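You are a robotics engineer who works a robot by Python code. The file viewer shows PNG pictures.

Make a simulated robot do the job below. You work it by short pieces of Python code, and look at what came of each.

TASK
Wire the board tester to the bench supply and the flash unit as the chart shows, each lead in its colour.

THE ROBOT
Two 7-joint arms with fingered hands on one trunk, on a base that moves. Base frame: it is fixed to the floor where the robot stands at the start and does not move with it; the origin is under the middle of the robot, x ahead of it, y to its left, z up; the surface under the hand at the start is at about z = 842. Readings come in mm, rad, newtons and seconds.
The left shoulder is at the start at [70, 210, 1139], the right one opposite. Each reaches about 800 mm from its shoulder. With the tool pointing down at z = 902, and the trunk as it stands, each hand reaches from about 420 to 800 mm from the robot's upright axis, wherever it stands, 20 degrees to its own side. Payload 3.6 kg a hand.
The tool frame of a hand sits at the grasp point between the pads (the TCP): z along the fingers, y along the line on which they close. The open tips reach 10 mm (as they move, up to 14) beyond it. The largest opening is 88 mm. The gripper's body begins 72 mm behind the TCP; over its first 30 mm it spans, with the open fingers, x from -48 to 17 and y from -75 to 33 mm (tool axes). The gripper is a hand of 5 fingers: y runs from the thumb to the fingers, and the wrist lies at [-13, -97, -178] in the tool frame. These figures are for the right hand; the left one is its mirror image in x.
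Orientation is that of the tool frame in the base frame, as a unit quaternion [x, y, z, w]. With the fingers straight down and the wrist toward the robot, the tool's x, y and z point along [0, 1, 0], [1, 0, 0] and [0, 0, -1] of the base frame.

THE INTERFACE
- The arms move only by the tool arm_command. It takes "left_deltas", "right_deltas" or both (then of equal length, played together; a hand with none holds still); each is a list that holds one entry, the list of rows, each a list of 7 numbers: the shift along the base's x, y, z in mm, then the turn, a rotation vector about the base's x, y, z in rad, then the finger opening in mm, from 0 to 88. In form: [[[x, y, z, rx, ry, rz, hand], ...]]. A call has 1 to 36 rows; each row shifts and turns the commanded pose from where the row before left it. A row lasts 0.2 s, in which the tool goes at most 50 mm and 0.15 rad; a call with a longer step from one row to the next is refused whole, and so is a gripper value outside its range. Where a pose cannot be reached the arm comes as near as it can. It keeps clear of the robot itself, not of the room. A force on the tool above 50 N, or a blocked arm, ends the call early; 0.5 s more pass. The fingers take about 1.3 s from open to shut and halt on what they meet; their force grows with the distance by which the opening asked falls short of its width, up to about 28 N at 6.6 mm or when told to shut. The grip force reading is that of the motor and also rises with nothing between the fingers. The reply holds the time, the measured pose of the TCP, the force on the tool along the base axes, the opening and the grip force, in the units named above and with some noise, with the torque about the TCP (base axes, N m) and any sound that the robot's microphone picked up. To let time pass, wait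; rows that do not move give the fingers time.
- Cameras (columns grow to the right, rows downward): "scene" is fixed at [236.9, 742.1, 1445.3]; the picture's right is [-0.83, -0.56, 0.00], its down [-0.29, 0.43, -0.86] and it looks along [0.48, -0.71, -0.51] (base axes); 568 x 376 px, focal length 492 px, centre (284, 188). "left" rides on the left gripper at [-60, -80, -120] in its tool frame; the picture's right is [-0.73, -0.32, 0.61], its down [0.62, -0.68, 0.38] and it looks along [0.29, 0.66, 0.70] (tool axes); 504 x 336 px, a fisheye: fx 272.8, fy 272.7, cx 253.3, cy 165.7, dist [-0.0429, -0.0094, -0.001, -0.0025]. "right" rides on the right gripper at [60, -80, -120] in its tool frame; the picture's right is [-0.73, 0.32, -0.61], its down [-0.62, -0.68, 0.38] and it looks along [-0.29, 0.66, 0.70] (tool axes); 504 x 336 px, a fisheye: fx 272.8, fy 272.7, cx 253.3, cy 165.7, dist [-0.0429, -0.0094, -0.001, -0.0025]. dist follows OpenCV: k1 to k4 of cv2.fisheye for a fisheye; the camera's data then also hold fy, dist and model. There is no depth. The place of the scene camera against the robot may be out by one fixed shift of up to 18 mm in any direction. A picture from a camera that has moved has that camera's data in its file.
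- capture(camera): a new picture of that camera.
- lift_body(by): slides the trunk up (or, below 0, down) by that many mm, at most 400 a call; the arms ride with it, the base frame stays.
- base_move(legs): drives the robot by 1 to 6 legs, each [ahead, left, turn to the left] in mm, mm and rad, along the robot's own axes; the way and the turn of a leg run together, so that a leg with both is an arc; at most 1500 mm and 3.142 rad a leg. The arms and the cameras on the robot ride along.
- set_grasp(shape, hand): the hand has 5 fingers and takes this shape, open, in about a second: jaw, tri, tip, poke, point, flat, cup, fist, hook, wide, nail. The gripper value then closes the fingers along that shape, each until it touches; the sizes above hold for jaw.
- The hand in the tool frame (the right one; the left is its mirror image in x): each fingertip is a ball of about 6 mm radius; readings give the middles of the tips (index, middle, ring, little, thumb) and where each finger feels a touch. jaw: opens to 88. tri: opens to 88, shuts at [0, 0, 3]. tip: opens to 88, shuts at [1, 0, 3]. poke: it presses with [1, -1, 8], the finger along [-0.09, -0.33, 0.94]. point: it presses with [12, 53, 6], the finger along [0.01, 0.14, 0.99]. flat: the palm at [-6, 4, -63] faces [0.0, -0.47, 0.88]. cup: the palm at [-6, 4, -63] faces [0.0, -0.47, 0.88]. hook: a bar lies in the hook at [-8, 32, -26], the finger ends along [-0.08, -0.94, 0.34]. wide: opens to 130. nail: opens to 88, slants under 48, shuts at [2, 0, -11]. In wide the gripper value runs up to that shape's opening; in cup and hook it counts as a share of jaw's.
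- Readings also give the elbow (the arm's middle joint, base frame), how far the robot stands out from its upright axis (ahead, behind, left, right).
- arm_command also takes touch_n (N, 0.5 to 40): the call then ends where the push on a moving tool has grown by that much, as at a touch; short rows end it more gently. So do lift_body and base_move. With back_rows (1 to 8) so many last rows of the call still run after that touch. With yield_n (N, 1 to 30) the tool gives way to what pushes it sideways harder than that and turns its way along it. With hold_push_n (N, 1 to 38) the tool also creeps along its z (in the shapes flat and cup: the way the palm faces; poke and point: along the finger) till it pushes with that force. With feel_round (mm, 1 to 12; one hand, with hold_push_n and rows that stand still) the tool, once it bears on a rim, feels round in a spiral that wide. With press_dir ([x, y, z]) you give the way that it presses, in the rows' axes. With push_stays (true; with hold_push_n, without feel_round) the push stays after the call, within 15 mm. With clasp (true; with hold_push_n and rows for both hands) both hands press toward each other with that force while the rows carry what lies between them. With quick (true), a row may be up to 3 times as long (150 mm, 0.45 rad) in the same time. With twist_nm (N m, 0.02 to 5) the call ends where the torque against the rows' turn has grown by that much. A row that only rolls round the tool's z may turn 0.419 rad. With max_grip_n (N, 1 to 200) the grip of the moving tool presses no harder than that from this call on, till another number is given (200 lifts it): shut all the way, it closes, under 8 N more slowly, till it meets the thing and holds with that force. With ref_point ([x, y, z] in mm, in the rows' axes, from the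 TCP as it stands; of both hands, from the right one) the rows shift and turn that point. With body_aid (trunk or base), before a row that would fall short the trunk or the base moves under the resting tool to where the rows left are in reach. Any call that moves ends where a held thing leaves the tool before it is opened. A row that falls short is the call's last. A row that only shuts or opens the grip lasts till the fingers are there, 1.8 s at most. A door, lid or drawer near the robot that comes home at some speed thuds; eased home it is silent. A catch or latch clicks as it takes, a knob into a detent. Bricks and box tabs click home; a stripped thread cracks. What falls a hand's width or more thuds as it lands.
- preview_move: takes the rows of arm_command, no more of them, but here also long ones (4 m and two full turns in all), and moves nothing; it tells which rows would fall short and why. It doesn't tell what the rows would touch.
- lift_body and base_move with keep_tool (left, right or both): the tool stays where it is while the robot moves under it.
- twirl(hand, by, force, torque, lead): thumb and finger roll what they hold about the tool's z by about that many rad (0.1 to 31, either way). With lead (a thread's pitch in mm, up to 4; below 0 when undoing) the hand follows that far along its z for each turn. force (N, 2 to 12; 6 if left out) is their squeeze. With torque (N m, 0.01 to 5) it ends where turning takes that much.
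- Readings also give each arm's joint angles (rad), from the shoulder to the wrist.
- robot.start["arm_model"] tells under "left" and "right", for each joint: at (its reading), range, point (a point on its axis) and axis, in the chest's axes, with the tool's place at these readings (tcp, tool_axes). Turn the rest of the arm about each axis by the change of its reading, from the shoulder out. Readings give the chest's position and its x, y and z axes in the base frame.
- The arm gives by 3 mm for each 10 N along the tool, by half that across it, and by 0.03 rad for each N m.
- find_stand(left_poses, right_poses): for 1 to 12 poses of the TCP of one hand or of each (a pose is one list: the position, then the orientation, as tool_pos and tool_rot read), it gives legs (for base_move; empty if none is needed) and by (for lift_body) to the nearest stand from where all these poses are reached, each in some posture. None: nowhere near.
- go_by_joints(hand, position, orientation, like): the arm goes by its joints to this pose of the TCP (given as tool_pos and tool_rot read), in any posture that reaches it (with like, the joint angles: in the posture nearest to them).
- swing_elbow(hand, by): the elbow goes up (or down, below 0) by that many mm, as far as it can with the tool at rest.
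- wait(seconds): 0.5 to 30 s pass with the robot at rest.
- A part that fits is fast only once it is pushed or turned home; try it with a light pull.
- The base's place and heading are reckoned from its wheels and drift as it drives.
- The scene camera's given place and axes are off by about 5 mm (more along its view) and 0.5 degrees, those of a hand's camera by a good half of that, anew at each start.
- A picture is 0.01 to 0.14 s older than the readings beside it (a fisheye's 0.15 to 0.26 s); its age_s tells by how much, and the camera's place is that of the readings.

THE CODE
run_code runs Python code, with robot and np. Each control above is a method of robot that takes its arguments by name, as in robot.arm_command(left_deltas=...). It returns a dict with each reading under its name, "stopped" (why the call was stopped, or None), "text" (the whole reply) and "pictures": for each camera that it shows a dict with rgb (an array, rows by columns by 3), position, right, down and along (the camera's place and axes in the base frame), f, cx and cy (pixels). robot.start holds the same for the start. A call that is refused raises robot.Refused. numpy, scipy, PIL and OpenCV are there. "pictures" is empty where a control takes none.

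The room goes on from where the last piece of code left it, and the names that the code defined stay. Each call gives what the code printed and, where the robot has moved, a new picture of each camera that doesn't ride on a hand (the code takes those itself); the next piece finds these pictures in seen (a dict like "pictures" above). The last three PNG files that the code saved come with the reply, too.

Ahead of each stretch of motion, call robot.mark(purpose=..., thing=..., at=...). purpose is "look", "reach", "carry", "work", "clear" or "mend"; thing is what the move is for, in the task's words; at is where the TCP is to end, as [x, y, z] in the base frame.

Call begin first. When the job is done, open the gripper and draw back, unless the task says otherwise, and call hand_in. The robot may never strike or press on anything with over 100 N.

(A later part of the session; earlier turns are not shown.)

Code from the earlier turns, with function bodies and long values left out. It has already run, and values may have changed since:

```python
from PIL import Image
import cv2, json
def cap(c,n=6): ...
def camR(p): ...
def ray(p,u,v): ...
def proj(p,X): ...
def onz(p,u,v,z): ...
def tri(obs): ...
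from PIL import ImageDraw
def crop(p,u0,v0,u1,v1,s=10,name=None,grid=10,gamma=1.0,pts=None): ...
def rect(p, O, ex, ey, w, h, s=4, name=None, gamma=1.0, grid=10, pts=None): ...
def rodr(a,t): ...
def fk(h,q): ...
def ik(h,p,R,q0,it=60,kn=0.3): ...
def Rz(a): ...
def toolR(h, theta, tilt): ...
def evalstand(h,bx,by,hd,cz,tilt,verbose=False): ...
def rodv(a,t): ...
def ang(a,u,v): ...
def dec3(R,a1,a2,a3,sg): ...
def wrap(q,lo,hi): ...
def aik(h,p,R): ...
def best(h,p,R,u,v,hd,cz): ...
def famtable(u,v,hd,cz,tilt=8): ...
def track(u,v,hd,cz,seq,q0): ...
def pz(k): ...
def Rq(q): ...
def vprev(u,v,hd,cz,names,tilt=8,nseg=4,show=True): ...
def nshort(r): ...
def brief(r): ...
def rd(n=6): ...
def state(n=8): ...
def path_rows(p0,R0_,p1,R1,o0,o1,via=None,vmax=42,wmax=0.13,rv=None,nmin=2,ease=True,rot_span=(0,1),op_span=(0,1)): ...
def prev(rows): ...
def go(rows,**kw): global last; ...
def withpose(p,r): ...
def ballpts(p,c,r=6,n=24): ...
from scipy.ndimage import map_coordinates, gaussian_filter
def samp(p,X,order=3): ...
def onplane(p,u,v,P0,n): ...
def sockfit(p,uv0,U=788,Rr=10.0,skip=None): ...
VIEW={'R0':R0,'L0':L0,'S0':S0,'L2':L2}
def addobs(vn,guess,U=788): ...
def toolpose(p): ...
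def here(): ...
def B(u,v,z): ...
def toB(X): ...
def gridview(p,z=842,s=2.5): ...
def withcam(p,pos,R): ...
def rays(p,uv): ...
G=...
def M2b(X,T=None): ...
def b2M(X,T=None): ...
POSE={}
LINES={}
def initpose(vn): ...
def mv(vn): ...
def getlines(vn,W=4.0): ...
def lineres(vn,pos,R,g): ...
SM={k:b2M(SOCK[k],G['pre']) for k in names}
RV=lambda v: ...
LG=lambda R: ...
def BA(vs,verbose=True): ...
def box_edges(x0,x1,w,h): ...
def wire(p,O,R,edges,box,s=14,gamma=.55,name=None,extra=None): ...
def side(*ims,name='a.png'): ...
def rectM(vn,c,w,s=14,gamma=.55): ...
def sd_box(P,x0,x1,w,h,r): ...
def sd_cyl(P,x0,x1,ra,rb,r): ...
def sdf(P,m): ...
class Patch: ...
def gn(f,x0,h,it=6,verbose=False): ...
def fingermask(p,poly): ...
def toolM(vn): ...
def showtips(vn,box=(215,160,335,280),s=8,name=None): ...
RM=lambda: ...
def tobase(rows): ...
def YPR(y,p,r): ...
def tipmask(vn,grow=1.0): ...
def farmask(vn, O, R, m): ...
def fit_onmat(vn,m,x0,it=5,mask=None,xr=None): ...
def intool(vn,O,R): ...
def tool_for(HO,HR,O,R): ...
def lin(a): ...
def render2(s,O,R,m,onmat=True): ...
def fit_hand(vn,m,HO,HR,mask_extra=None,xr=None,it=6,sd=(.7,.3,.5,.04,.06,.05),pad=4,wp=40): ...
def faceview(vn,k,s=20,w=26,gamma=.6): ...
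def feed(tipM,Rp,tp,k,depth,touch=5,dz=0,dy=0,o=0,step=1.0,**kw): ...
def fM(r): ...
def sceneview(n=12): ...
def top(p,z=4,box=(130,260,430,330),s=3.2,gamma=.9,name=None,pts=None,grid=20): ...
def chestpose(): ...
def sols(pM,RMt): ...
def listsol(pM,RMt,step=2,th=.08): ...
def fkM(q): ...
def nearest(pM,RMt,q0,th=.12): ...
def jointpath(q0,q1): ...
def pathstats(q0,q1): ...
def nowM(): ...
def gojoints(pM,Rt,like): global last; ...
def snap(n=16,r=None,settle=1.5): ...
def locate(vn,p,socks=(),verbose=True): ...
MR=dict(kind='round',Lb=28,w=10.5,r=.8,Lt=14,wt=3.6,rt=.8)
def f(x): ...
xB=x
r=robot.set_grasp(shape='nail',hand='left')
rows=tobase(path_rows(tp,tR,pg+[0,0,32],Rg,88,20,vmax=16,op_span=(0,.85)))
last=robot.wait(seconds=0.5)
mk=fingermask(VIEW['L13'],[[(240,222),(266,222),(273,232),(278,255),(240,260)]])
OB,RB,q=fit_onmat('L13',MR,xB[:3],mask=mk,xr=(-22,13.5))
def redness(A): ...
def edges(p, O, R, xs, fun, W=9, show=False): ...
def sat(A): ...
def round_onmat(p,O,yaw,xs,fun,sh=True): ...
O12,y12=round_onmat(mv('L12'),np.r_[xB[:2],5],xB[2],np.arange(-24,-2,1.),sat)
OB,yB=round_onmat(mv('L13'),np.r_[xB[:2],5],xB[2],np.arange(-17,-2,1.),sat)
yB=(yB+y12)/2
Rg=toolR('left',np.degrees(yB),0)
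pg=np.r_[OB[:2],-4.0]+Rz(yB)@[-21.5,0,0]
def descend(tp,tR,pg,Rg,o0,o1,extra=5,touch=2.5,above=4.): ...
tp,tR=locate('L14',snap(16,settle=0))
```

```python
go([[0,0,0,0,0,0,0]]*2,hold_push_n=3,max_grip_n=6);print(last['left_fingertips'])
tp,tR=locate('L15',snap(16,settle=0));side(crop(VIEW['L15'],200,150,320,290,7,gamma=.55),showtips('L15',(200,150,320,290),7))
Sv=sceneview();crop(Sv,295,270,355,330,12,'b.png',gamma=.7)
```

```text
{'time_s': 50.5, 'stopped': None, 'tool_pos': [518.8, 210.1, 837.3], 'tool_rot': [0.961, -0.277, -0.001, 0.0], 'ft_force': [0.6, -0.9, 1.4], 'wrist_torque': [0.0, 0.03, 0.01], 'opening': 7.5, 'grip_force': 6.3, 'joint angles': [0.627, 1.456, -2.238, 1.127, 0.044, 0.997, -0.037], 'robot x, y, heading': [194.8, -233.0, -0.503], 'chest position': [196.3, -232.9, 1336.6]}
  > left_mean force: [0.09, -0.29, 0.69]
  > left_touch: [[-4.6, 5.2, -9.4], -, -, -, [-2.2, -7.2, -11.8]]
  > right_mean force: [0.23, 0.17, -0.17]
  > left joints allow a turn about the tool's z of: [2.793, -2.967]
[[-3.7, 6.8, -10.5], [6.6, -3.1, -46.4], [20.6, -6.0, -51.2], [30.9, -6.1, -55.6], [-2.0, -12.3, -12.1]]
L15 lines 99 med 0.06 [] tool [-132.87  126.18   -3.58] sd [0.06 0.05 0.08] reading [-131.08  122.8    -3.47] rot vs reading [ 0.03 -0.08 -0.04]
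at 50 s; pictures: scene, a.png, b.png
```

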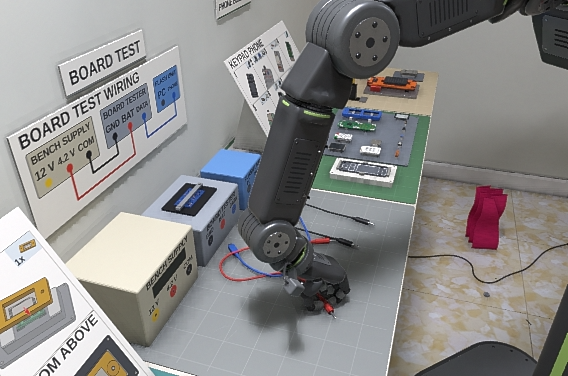

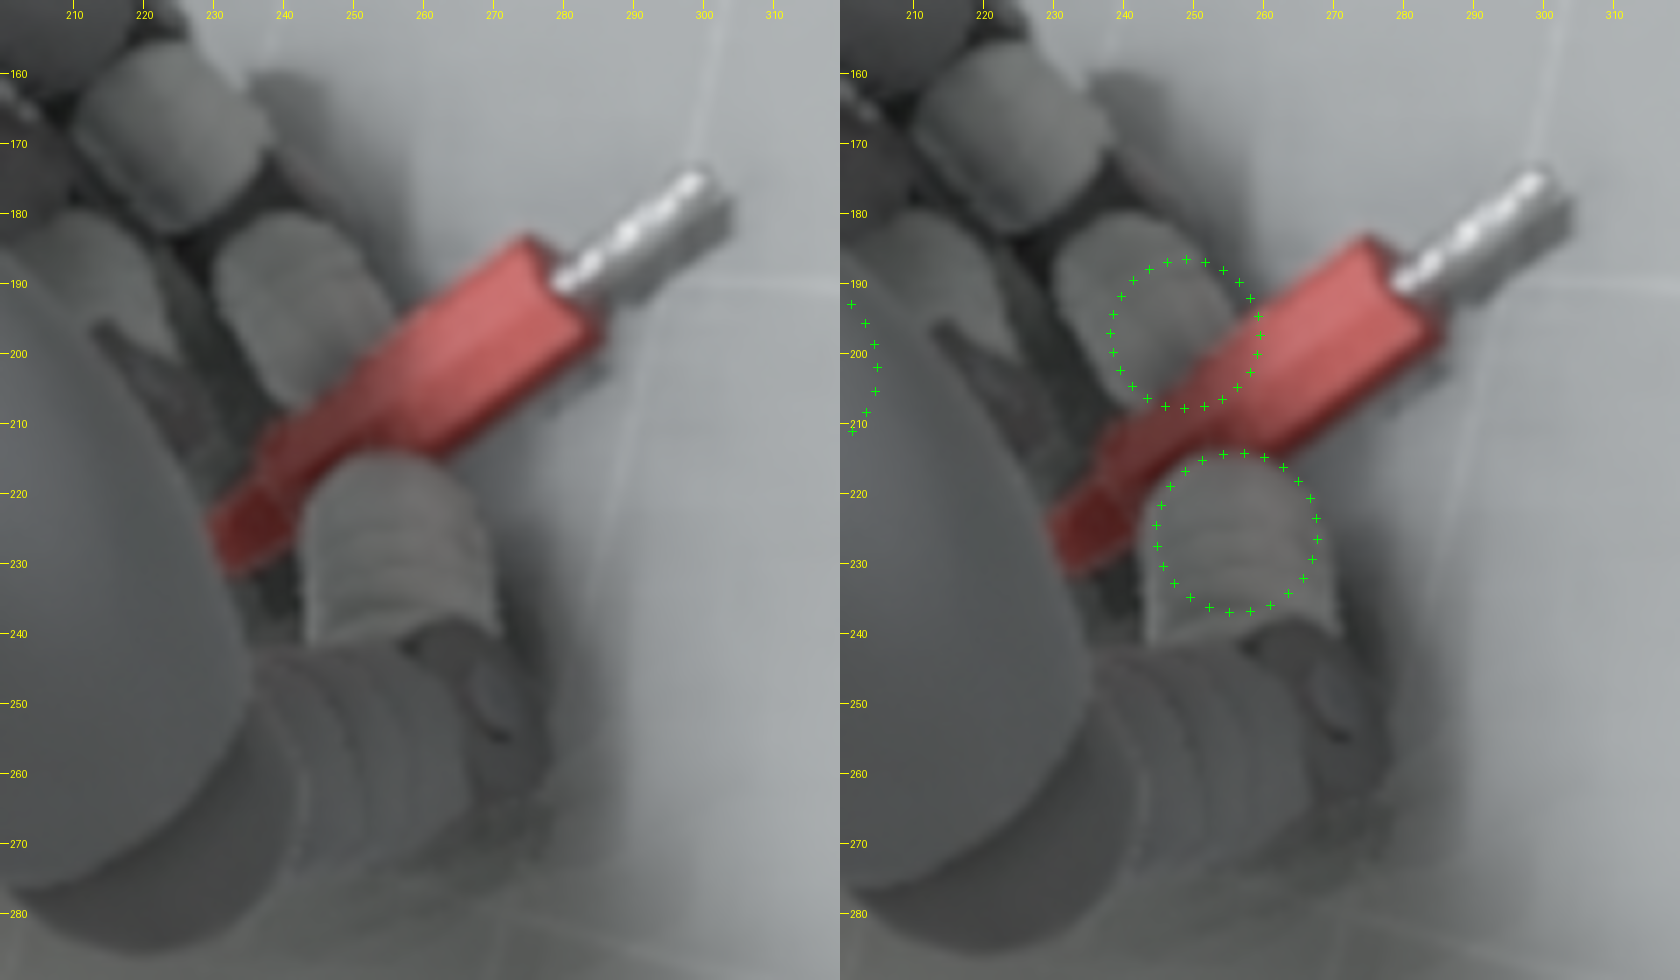

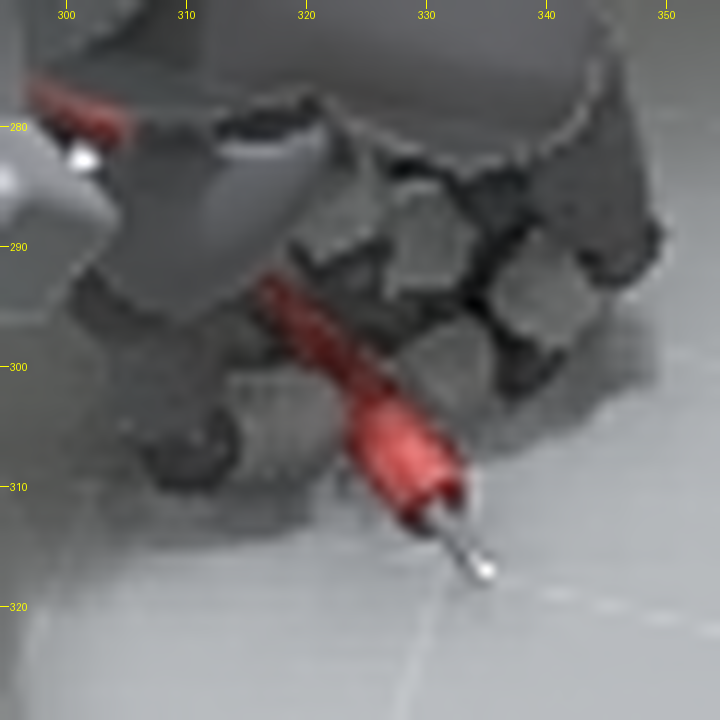

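```python
O15,y15=round_onmat(mv('L15'),OB,yB,np.arange(-11,-1.5,.5),sat);HO,HR=intool('L15',O15,Rz(y15));print(HO,HR[:,0])
r0=np.array([[0,0,7,0,0,0,0],[0,0,8,0,0,0,0]]);p1=tp+[0,0,15]
P1=np.array([-135,245,30.]);R1=toolR('left',70,0)
pi_,Ri=tool_for(HO,HR,SM['4.2']+[-MR['Lt']-22,0,0],np.eye(3));print(pi_)
r1=path_rows(p1,tR,P1,R1,0,0,via=[p1+[-30,50,15]],vmax=18,wmax=.11);r2=path_rows(P1,R1,pi_,Ri,0,0,via=[P1+[50,5,5],pi_+[-70,10,0]],vmax=25,wmax=.11)
Z2=np.zeros((2,7))
prev(tobase(np.vstack([r0,r1,r2])))
rows=tobase(np.vstack([r0,r1,Z2]))
if prev(rows):
    robot.mark(purpose='carry',thing='first plug of the red lead to 4.2 V',at=M2b(pi_).tolist())
    go(rows,max_grip_n=12);print(last['left_fingertips'])
    tp,tR=locate('L16',snap(16,settle=0));side(crop(VIEW['L15'],200,150,320,270,7,gamma=.55),crop(VIEW['L16'],200,150,320,270,7,gamma=.55))
    Sv=sceneview();top(Sv,name='b.png',box=(130,260,480,380),s=2.6)
```

```text
axis [-146.29  142.81    5.  ] 129.22823444964627 width 9.90 scatter 0.05
[-21.34  -1.33  -8.54] [-1.   -0.06  0.  ]
[ 44.96 210.46  33.27]
preview: every row is in reach
preview: every row is in reach
{'time_s': 54.4, 'stopped': None, 'tool_pos': [486.0, 324.5, 871.3], 'tool_rot': [-0.678, 0.735, 0.002, -0.002], 'ft_force': [-0.1, -0.7, -1.1], 'wrist_torque': [-0.01, 0.02, 0.03], 'opening': 4.0, 'grip_force': 12.6, 'joint angles': [0.639, 1.567, -2.178, 1.171, -0.827, 0.899, -0.45], 'robot x, y, heading': [194.8, -233.0, -0.503], 'chest position': [196.4, -232.6, 1336.5]}
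  > left_mean force: [0.07, 0.39, -0.39]
  > left_touch: [[-3.5, 3.3, -10.0], -, -, -, [-2.9, -7.2, -10.8]]
  > right_mean force: [-0.15, 0.14, -0.11]
  > left joints allow a turn about the tool's z of: [1.396, -0.873]
[[-3.4, 5.3, -10.1], [6.7, -1.9, -48.4], [20.9, -3.9, -54.7], [31.0, -4.6, -58.8], [-2.6, -11.4, -11.2]]
L16 lines 59 med 0.02 [] tool [-133.34  245.46   29.98] sd [0.09 0.09 0.16] reading [-132.38  241.8    30.53] rot vs reading [-0.02 -0.17 -0.23]
at 54 s; pictures: scene, a.png, b.png
```

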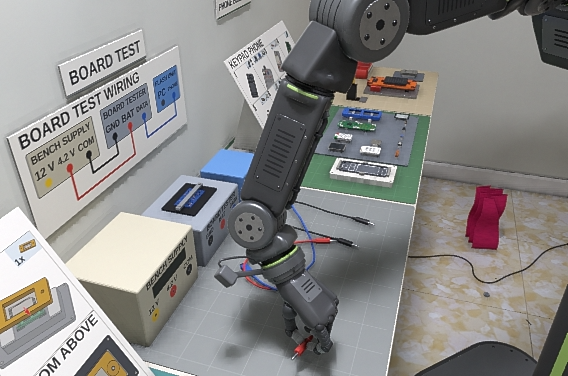

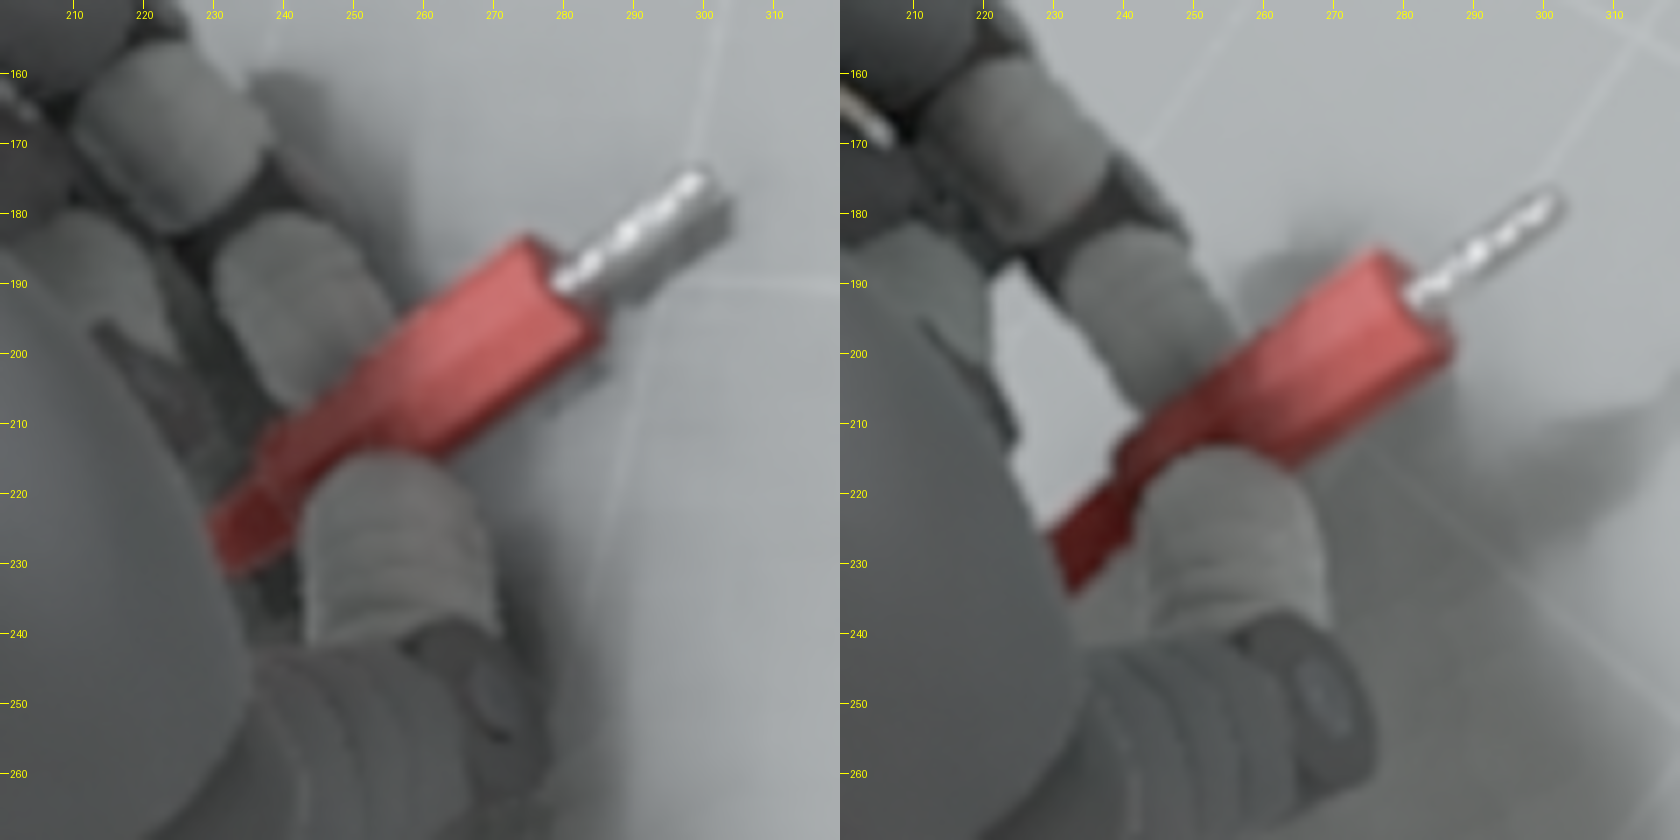

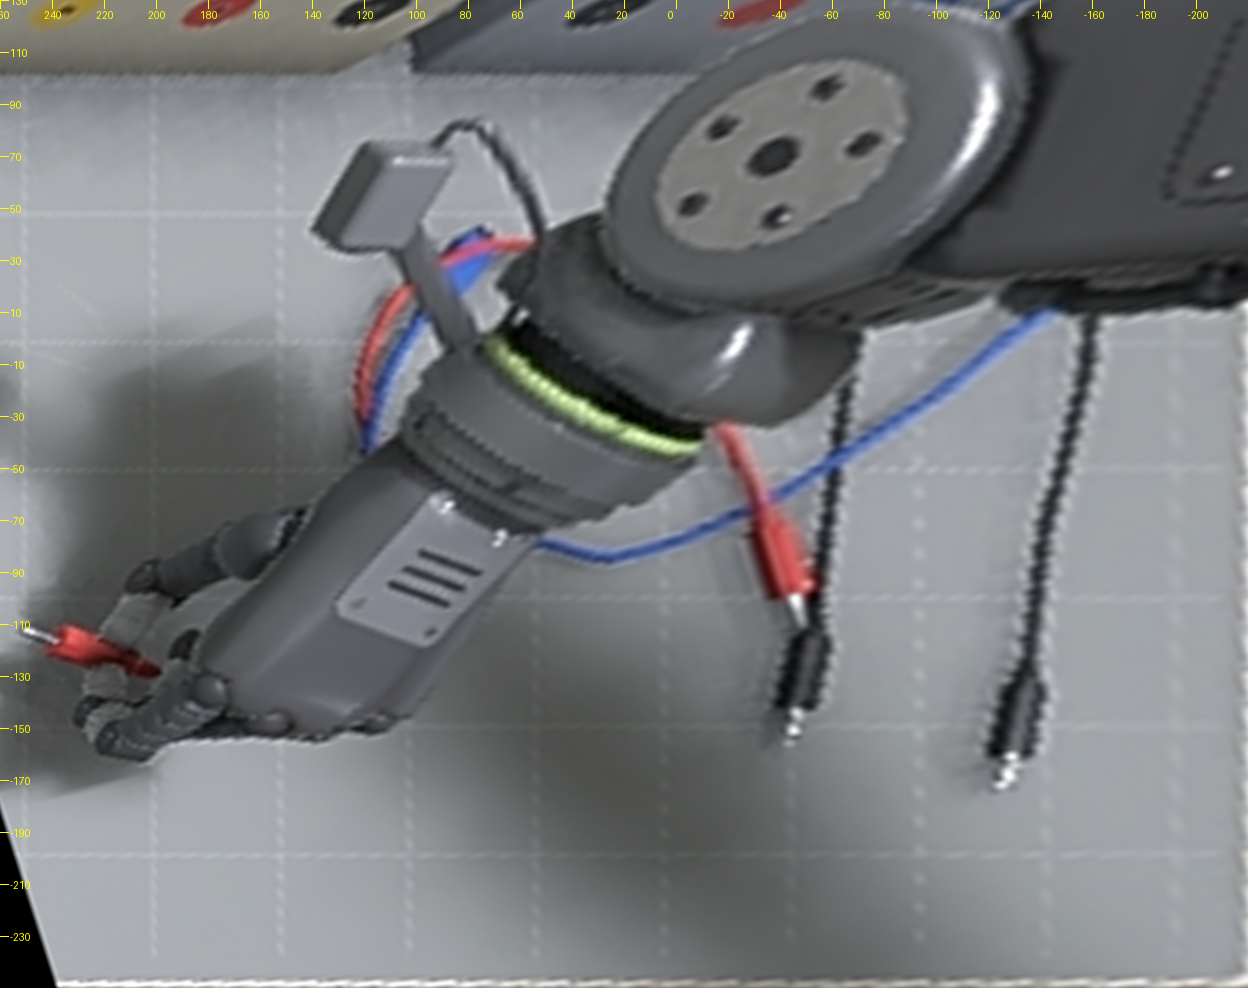

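```python
S16=Sv
r2=path_rows(tp,tR,pi_,Ri,0,0,via=[tp+[50,5,5],pi_+[-70,10,0]],vmax=25,wmax=.11)
rows=tobase(np.vstack([r2,Z2]))
if prev(rows):
    go(rows);print(last['left_fingertips'])
    tp,tR=locate('L17',snap(20,settle=.5));crop(VIEW['L17'],0,0,504,336,2.5,'a.png',grid=20,gamma=.8)
    S17=sceneview(20);side(crop(VIEW['L17'],220,150,320,250,7,gamma=.55),crop(S17,165,260,235,330,10,gamma=.7),name='b.png');top(S17,name='c.png',box=(130,260,480,380),s=2.6)
```

```text
preview: every row is in reach
{'time_s': 57.6, 'stopped': None, 'tool_pos': [667.1, 337.8, 872.8], 'tool_rot': [-0.163, 0.987, 0.0, -0.005], 'ft_force': [-0.7, 0.0, -0.2], 'wrist_torque': [0.0, -0.02, -0.03], 'opening': 4.4, 'grip_force': 12.5, 'joint angles': [0.787, 1.477, -1.976, 1.089, -1.742, 0.833, -0.801], 'robot x, y, heading': [194.8, -233.0, -0.503], 'chest position': [197.3, -232.1, 1337.1]}
  > left_mean force: [0.37, 0.28, -0.2]
  > left_touch: [[-3.2, 2.6, -9.6], -, -, -, [-2.7, -7.0, -10.6]]
  > right_mean force: [-0.17, 0.23, 0.07]
  > left joints allow a turn about the tool's z of: [0.873, -0.698]
[[-4.2, 5.2, -11.1], [6.7, -1.9, -48.4], [20.9, -3.9, -54.7], [31.0, -4.6, -58.8], [-2.4, -11.0, -12.3]]
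L17 lines 59 med 0.06 [] tool [ 44.67 208.42  32.95] sd [0.19 0.45 0.41] reading [ 45.77 206.61  32.03] rot vs reading [-0.02 -0.05  0.42]
at 58 s; pictures: scene, a.png, b.png, c.png
```

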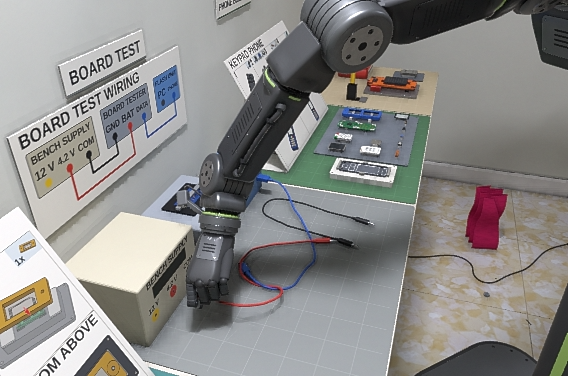

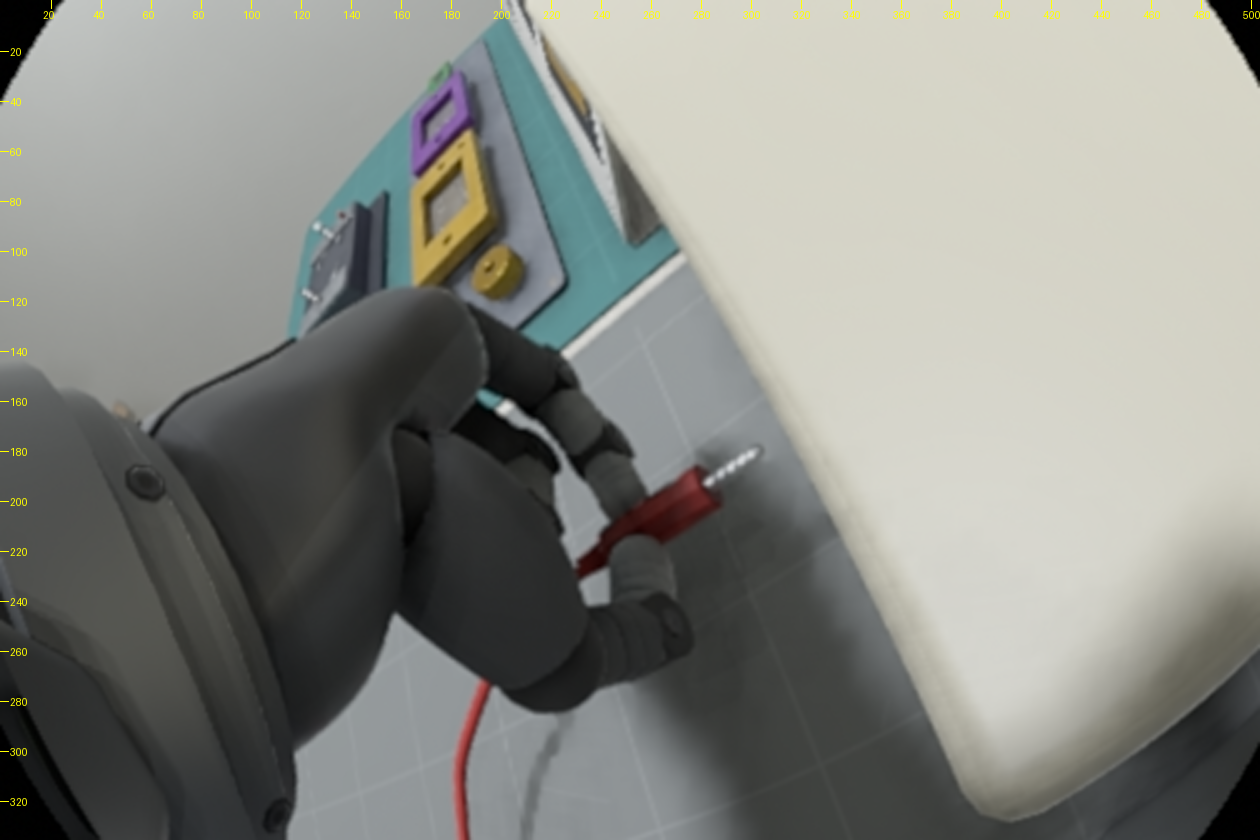

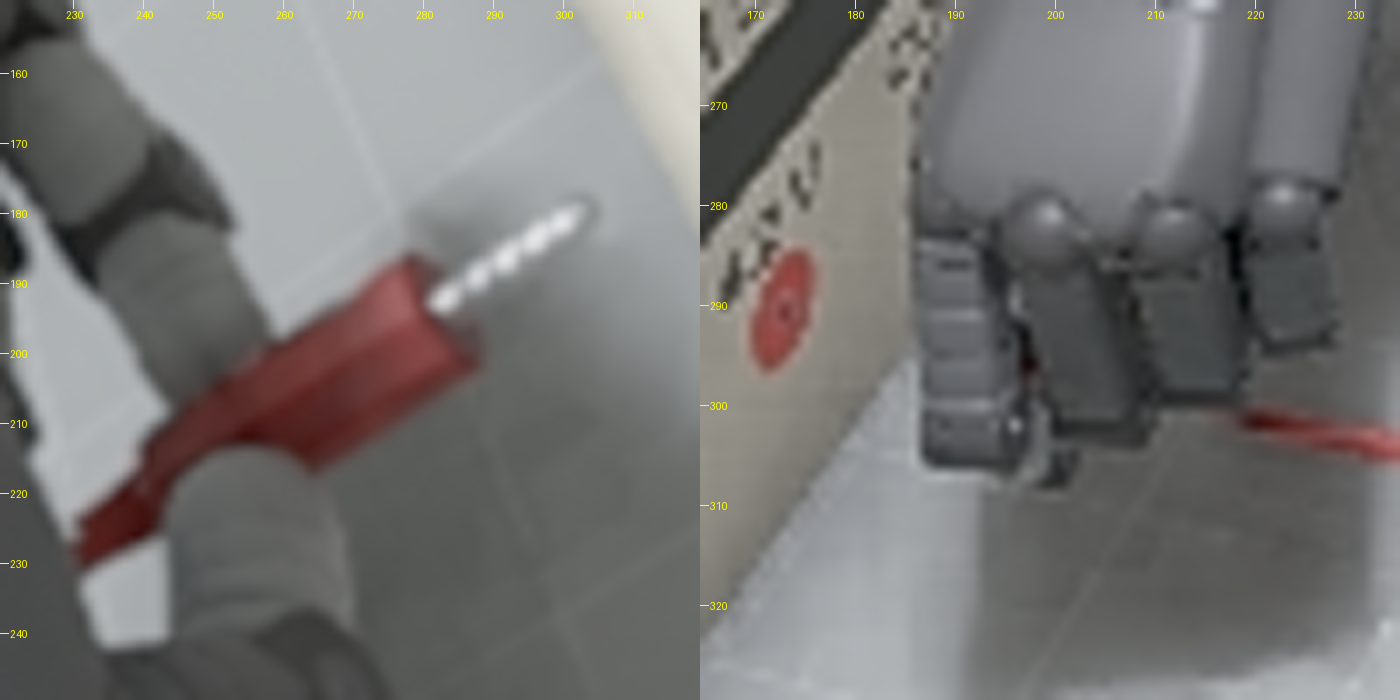

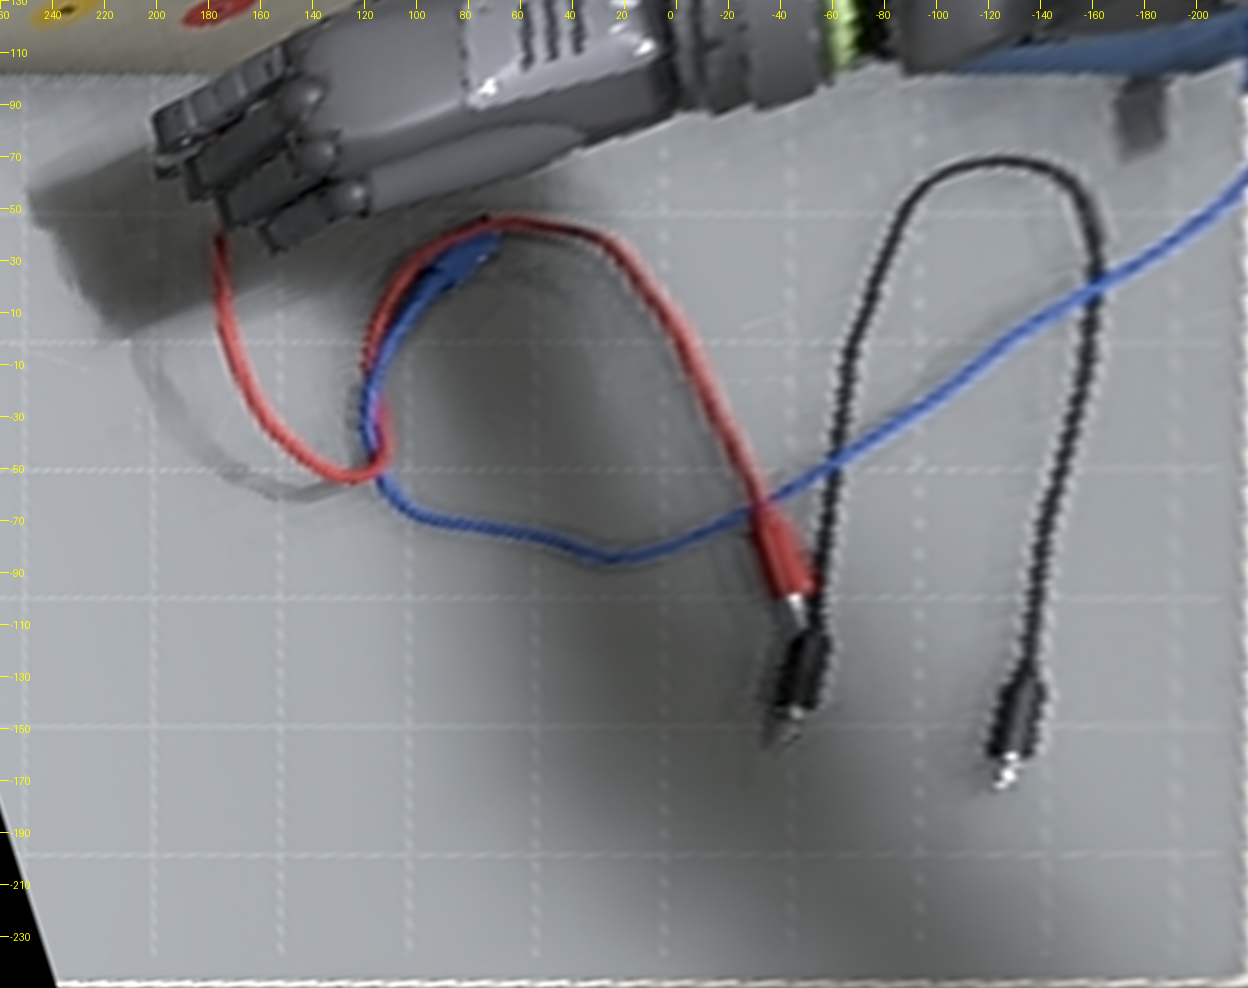

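```python
S17=sceneview(60);Sref=mv('S0')
tipM=tp+tR@(HO+HR@[MR['Lt'],0,0]);print(tipM,proj(S17,tipM))
d=dict(S17);ratio=S17['rgb']/(Sref['rgb']+1);k=np.median(ratio[286:300,178:182].reshape(-1,3),0);d['rgb']=128+400*(ratio/k-1)
pts=proj(S17,np.array([tipM-[i,0,0] for i in (0,4,8)]))
side(crop(S17,174,283,196,305,25,gamma=1.2,grid=2),crop(Sref,174,283,196,305,25,gamma=1.2,grid=2),crop(d,174,283,196,305,25,grid=2,pts=pts))
def plugview(vn,O,R,x0=-40,x1=20,w=22,s=20,gamma=.6):
    p=mv(vn);e=np.cross(R[:,0],p['position']-O);e/=np.linalg.norm(e);e*=np.sign(e@R[:,1])
    im=rect(p,O+R[:,0]*x0+e*w/2,R[:,0],-e,x1-x0,w,s,gamma=gamma,grid=0);dr=ImageDraw.Draw(im)
    for x in range(x0,x1,5): dr.line([(x-x0)*s,0,(x-x0)*s,10],fill='yellow');dr.text(((x-x0)*s-4,10),str(x),fill='yellow')
    dr.line([0,w/2*s,12,w/2*s],fill='lime');dr.line([im.width-60,w/2*s,im.width,w/2*s],fill='lime');return im
def stack(*ims,name='a.png'):
    im=Image.new('RGB',(max(i.width for i in ims),sum(i.height for i in ims)));y=0
    for i in ims: im.paste(i,(0,y));y+=i.height
    im.save(name)
def inM(vn,HO,HR):
    a,b=toolM(vn);return a+b@HO,b@HR
O14,y14=round_onmat(mv('L14'),OB,yB,np.arange(-17,-2,.5),sat)
stack(plugview('L14',O14,Rz(y14),w=16),*[plugview(vn,*inM(vn,HO,HR),w=16) for vn in('L15','L16','L17')],name='b.png')
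```

```text
[ 79.63 208.65  41.16] [185.78 293.14]
axis [-146.54  142.31    5.  ] 131.5246162408829 width 9.90 scatter 0.03
at 58 s; pictures: a.png, b.png
```

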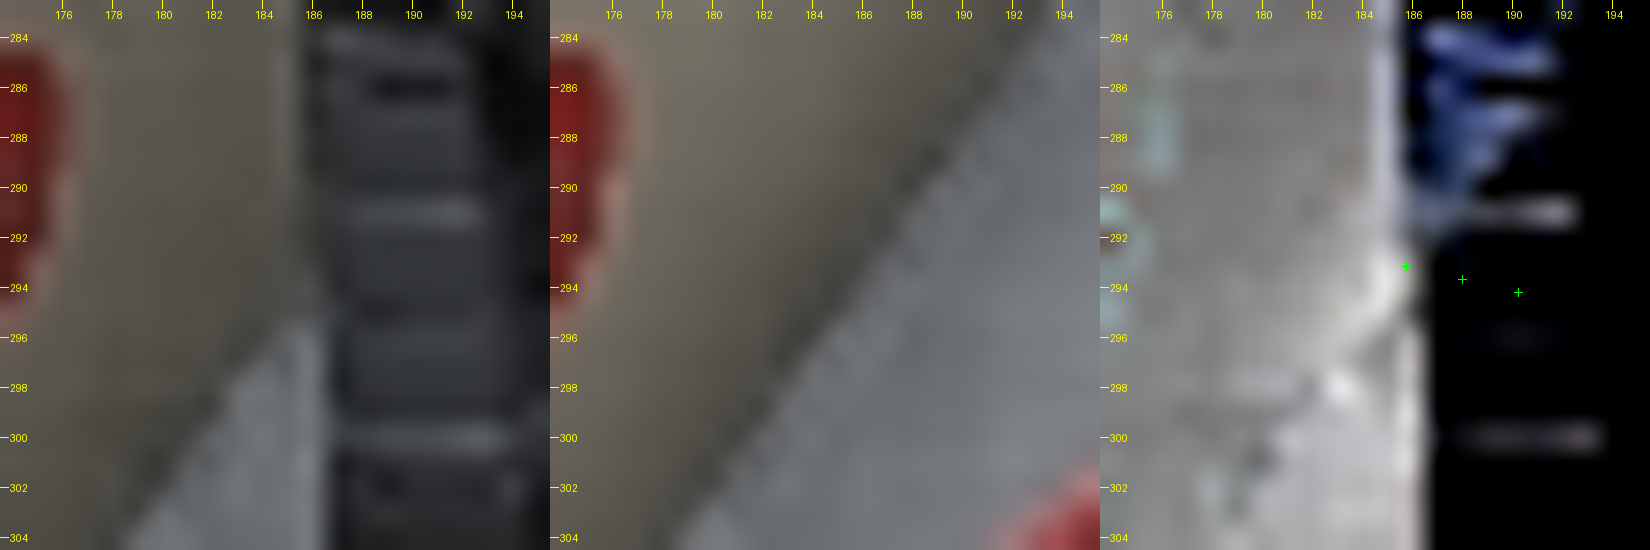

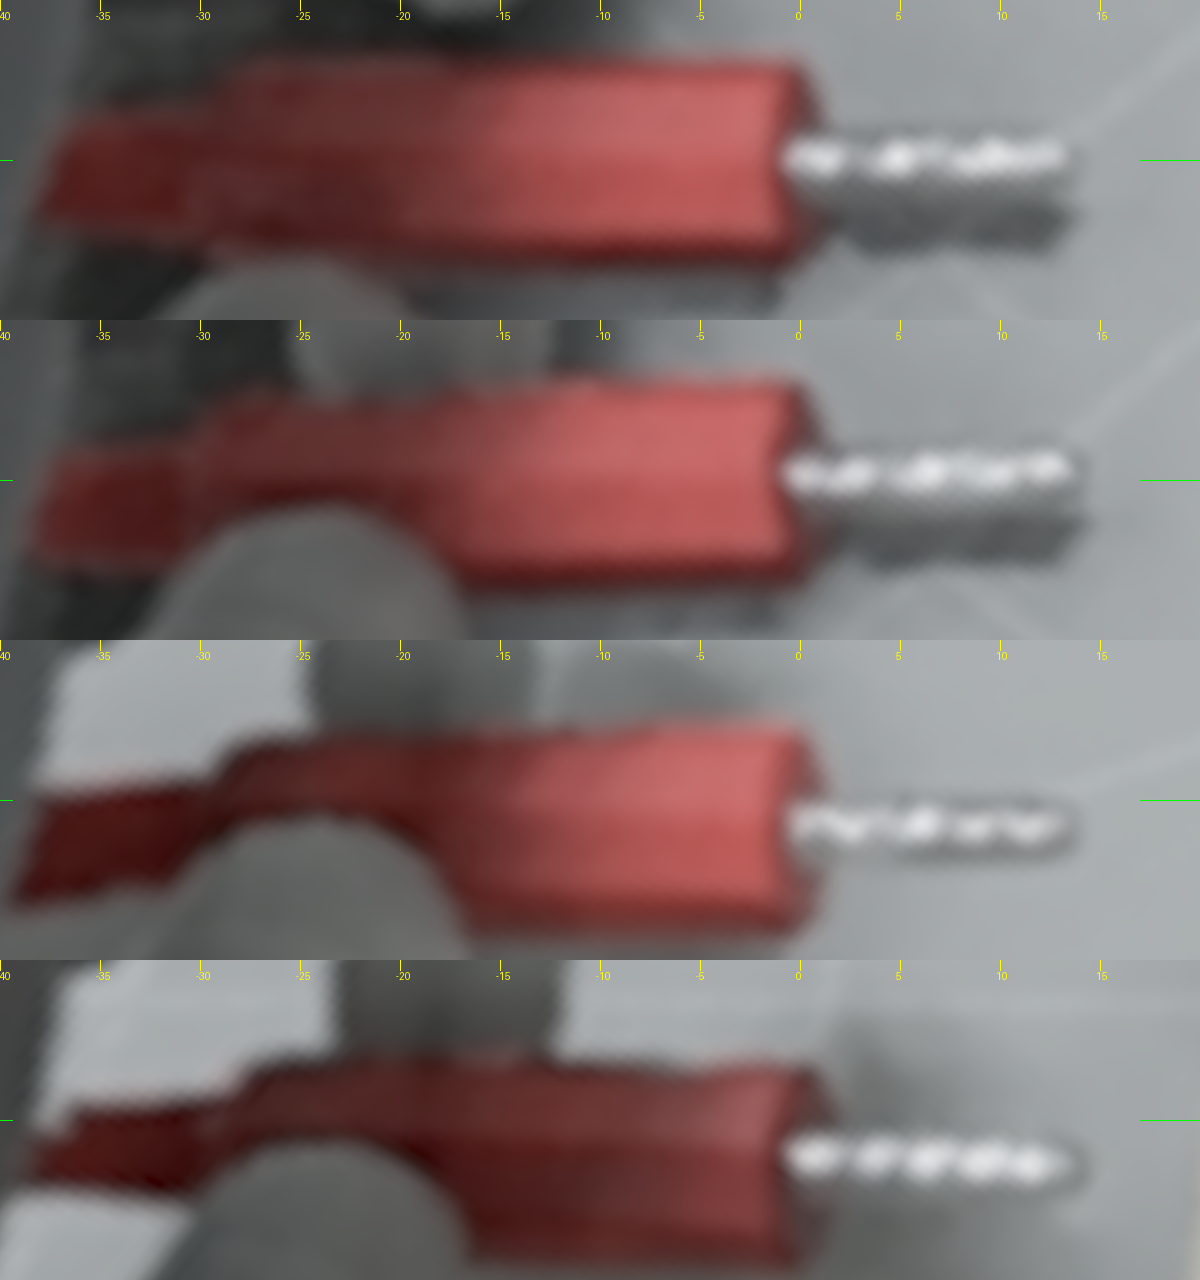

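```python
def frame(vn,O,R):
    p=mv(vn);e=np.cross(R[:,0],p['position']-O);e/=np.linalg.norm(e);e*=np.sign(e@R[:,1]);l=np.cross(R[:,0],e);return e,l   # l points to the camera
def moved(O,R,e,l,de,ae,dl,al,dx=0,piv=-19.):
    ax=R[:,0]+ae*e+al*l;ax/=np.linalg.norm(ax);c=O+R[:,0]*(piv+dx)+de*e+dl*l
    y=np.cross([0,0,1],ax);y/=np.linalg.norm(y);return c-ax*piv,np.array([ax,y,np.cross(ax,y)]).T
def pinmid(vn,O,R,xs):
    p=mv(vn);e,l=frame(vn,O,R);off=np.arange(-5,5,.1);F=np.mean([samp(p,O+R[:,0]*x+off[:,None]*e).mean(1) for x in xs],0);return off,F
for vn in ('L14','L15','L16','L17'):
    O,R=(O14,Rz(y14)) if vn=='L14' else inM(vn,HO,HR)
    o,e=edges(mv(vn),O,R,np.arange(-13,-.9,2.),sat);sg=np.sign(e@R[:,1]);print(vn,'body mid',o[:,1]*sg,'w',o[:,2])
    print('   pin ridge',[round(off[F.argmax()],1) for off,F in (pinmid(vn,O,R,np.arange(a,a+4,.5)) for a in(0,4,8))])
O,R=inM('L16',HO,HR);e,l=frame('L16',O,R);ims=[]
for dl in (0,-2,-4):
    O2,R2=moved(O,R,e,l,-1.1,-.01,dl,0);es=np.cross(R2[:,0],S16['position']-O2);es/=np.linalg.norm(es);es*=np.sign(es@R2[:,1])
    im=rect(S16,O2+R2[:,0]*-45+es*12,R2[:,0],-es,70,24,14,gamma=.7,grid=0,pts=[O2+R2[:,0]*x+es*w for x,w in((13.5,0),(0,5),(0,-5),(-12,5),(-12,-5),(-27,0),(-35,0))]);ims.append(im);print(es@l,es@e)
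stack(*ims)
```

```text
L14 body mid [ 0.05 -0.05  0.05  0.   -0.05 -0.05 -0.2 ] w [ 9.9 10.1  9.9  9.8  9.7  9.9 10. ]
   pin ridge [np.float64(0.1), np.float64(0.2), np.float64(0.1)]
L15 body mid [-0.25  0.1  -0.05 -0.05 -0.05  0.   -0.15] w [ 9.9 10.4  9.9  9.9  9.7  9.8  9.9]
   pin ridge [np.float64(0.2), np.float64(0.4), np.float64(0.5)]
L16 body mid [-1.75 -1.65 -1.6  -1.5  -1.4  -1.45 -1.6 ] w [ 9.9 10.1 10.2 10.4 10.4 10.3 10. ]
   pin ridge [np.float64(-1.1), np.float64(-1.2), np.float64(-1.3)]
L17 body mid [-2.15 -2.3  -2.4  -2.5  -2.45 -2.35 -2.55] w [10.1  9.8  9.8  9.6  9.5  9.9 10.1]
   pin ridge [np.float64(-1.8), np.float64(-1.8), np.float64(-2.1)]
-0.8938655598998414 0.44831268373614175
-0.8926116666210112 0.4508038267395692
-0.8913543818699398 0.45328447937176525
at 58 s; pictures: a.png
```

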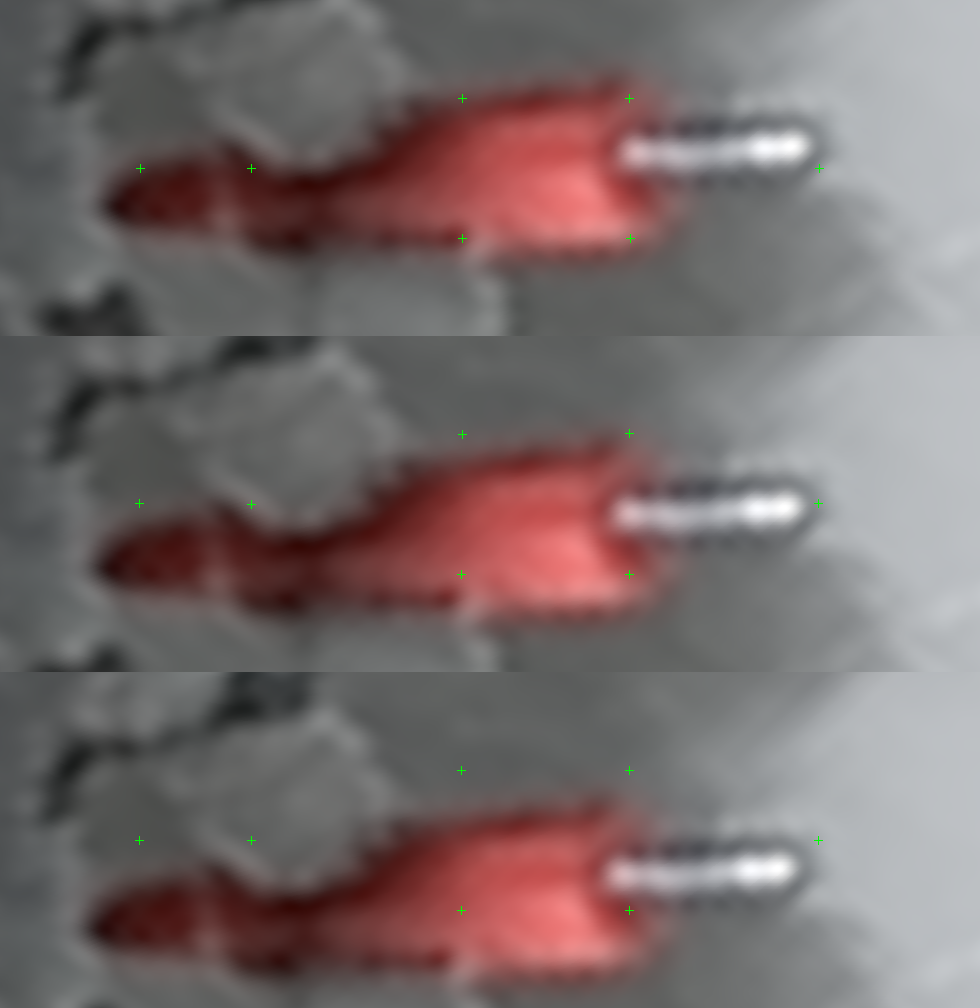

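```python
def getlines(vn,W=4.0):
    p=mv(vn);g=G['g'];img=np.ascontiguousarray(p['rgb']).astype(np.float32);H,Wd=img.shape[:2];out=[]
    M_=1.5;off=np.arange(-W-M_,W+M_+.01,.25);al=np.arange(-2.5,2.51,.625)
    for ax,idx,rng in ((0,range(-4,2),np.arange(-205,292,5.)),(1,range(-4,6),np.arange(-228,90,5.))):
        for i in idx:
            X=np.zeros((len(rng),len(off),len(al),3));X[...,ax]=i*g[ax]+LOFF[ax].get(i,0)+off[None,:,None];X[...,1-ax]=rng[:,None,None]+al
            uv=proj(p,X).astype(np.float32)
            inside=((uv[...,0]>2)&(uv[...,0]<Wd-3)&(uv[...,1]>2)&(uv[...,1]<H-3)).all((1,2))&(((X[:,0,0]-p['position'])@p['along'])>30)
            # not behind the boxes
            c=p['position'];Xc=X[:,len(off)//2,len(al)//2];tt=(101.5-Xc[:,0])/(c[0]-Xc[:,0]+1e-9);hit=Xc+tt[:,None]*(c-Xc)
            inside&=~((c[0]>101.5)&(hit[:,2]<np.where(hit[:,1]>120,118,88))&(hit[:,1]>-210))
            A=cv2.remap(img,uv[...,0].reshape(len(rng),-1),uv[...,1].reshape(len(rng),-1),cv2.INTER_CUBIC).reshape(*uv.shape[:3],3)
            for j in np.where(inside)[0]:
                a=A[j];gr=a.mean(2);m=gr.mean()
                if m<35 or abs(a[...,0]-a[...,2]).max()>.16*m or gr.min()<.8*m or gr.max()>1.22*m: continue
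                hv=[]
                for sl in (slice(0,5),slice(4,9),slice(0,9)):
                    pr=gr[:,sl].mean(1);pr=pr/np.polyval(np.polyfit(off,pr,1),off)-1
                    ps=gaussian_filter(pr,2.5)-gaussian_filter(pr,8,mode='nearest');k=ps.argmax();hv.append(off[k])
                if abs(off[k])>W or ps[k]<0.0045 or abs(hv[0]-hv[1])>.55: continue
                d=.5*(ps[k-1]-ps[k+1])/(ps[k-1]-2*ps[k]+ps[k+1])
                Y=np.zeros(3);Y[ax]=i*g[ax]+LOFF[ax].get(i,0)+off[k]+d*.25;Y[1-ax]=rng[j];e=np.zeros(3);e[ax]=1;e2=np.zeros(3);e2[1-ax]=1
                q=proj(p,Y);t=proj(p,Y+e2)-q;t/=np.linalg.norm(t);dn=proj(p,Y+e)-q
                out.append((ax,i,q[0],q[1],abs(dn[0]*t[1]-dn[1]*t[0])))
    out=np.array(out).reshape(-1,5);LINES[vn]=(out,rays(p,out[:,2:4]) if len(out) else np.zeros((0,3)));return len(out)
LOFF=[{},{}]
def perline(vn):
    o,d=LINES[vn];r=lineres(vn,*POSE[vn],G['g'])/o[:,4]
    print(vn,' '.join('%s%d:%.2f(%d)'%('uv'[ax],i,np.median(r[(o[:,0]==ax)&(o[:,1]==i)]),((o[:,0]==ax)&(o[:,1]==i)).sum()) for ax in(0,1) for i in range(-4,6) if ((o[:,0]==ax)&(o[:,1]==i)).sum()>3))
old={vn:toolM(vn)[0] for vn in ('L13','L15','L16','L17')}
for vn in old: a,b=locate(vn,VIEW[vn]);perline(vn);print('  change',a-old[vn])
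crop(VIEW['L17'],100,100,420,336,4,'a.png',gamma=.6,pts=LINES['L17'][0][:,2:4])
```

```text
L13 lines 292 med 0.07 [] tool [-137.    134.59   34.35] sd [0.04 0.04 0.06] reading [-134.14  132.04   34.03] rot vs reading [ 0.07 -0.08 -0.18]
L13 u-4:0.05(45) u-3:0.01(39) u-2:-0.03(30) u-1:-0.08(18) u0:-0.06(14) v-1:-0.01(9) v0:-0.11(10) v1:0.08(13) v2:-0.05(26) v3:-0.05(24) v4:-0.02(30) v5:0.48(29)
  change [0.   0.02 0.01]
L15 lines 217 med 0.06 [] tool [-132.82  126.21   -3.52] sd [0.03 0.03 0.05] reading [-131.08  122.8    -3.47] rot vs reading [ 0.06 -0.1  -0.04]
L15 u-4:0.04(43) u-3:0.01(21) u-2:-0.04(18) u-1:-0.09(12) u0:-0.07(6) v1:-0.01(18) v2:-0.03(18) v3:-0.05(20) v4:-0.02(29) v5:0.50(28)
  change [0.05 0.03 0.06]
L16 lines 137 med 0.04 [] tool [-133.34  245.47   29.93] sd [0.06 0.06 0.11] reading [-132.38  241.8    30.53] rot vs reading [-0.01 -0.13 -0.23]
L16 u-4:-0.00(29) u-3:0.02(7) u-2:0.02(19) u-1:0.01(12) u0:-0.08(6) v1:0.24(7) v2:0.02(14) v3:-0.02(12) v4:-0.23(13) v5:0.03(18)
  change [ 0.    0.01 -0.06]
L17 lines 132 med 0.08 [] tool [ 44.61 208.92  32.67] sd [0.09 0.1  0.2 ] reading [ 45.77 206.61  32.03] rot vs reading [-0.26  0.02  0.53]
L17 u-4:-0.19(4) u-3:-0.12(10) u-2:0.10(17) u-1:0.13(7) u0:-0.01(8) u1:-0.01(26) v3:0.02(10) v4:-0.05(38) v5:0.20(12)
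  change [-0.06  0.49 -0.28]
at 58 s; pictures: a.png
```

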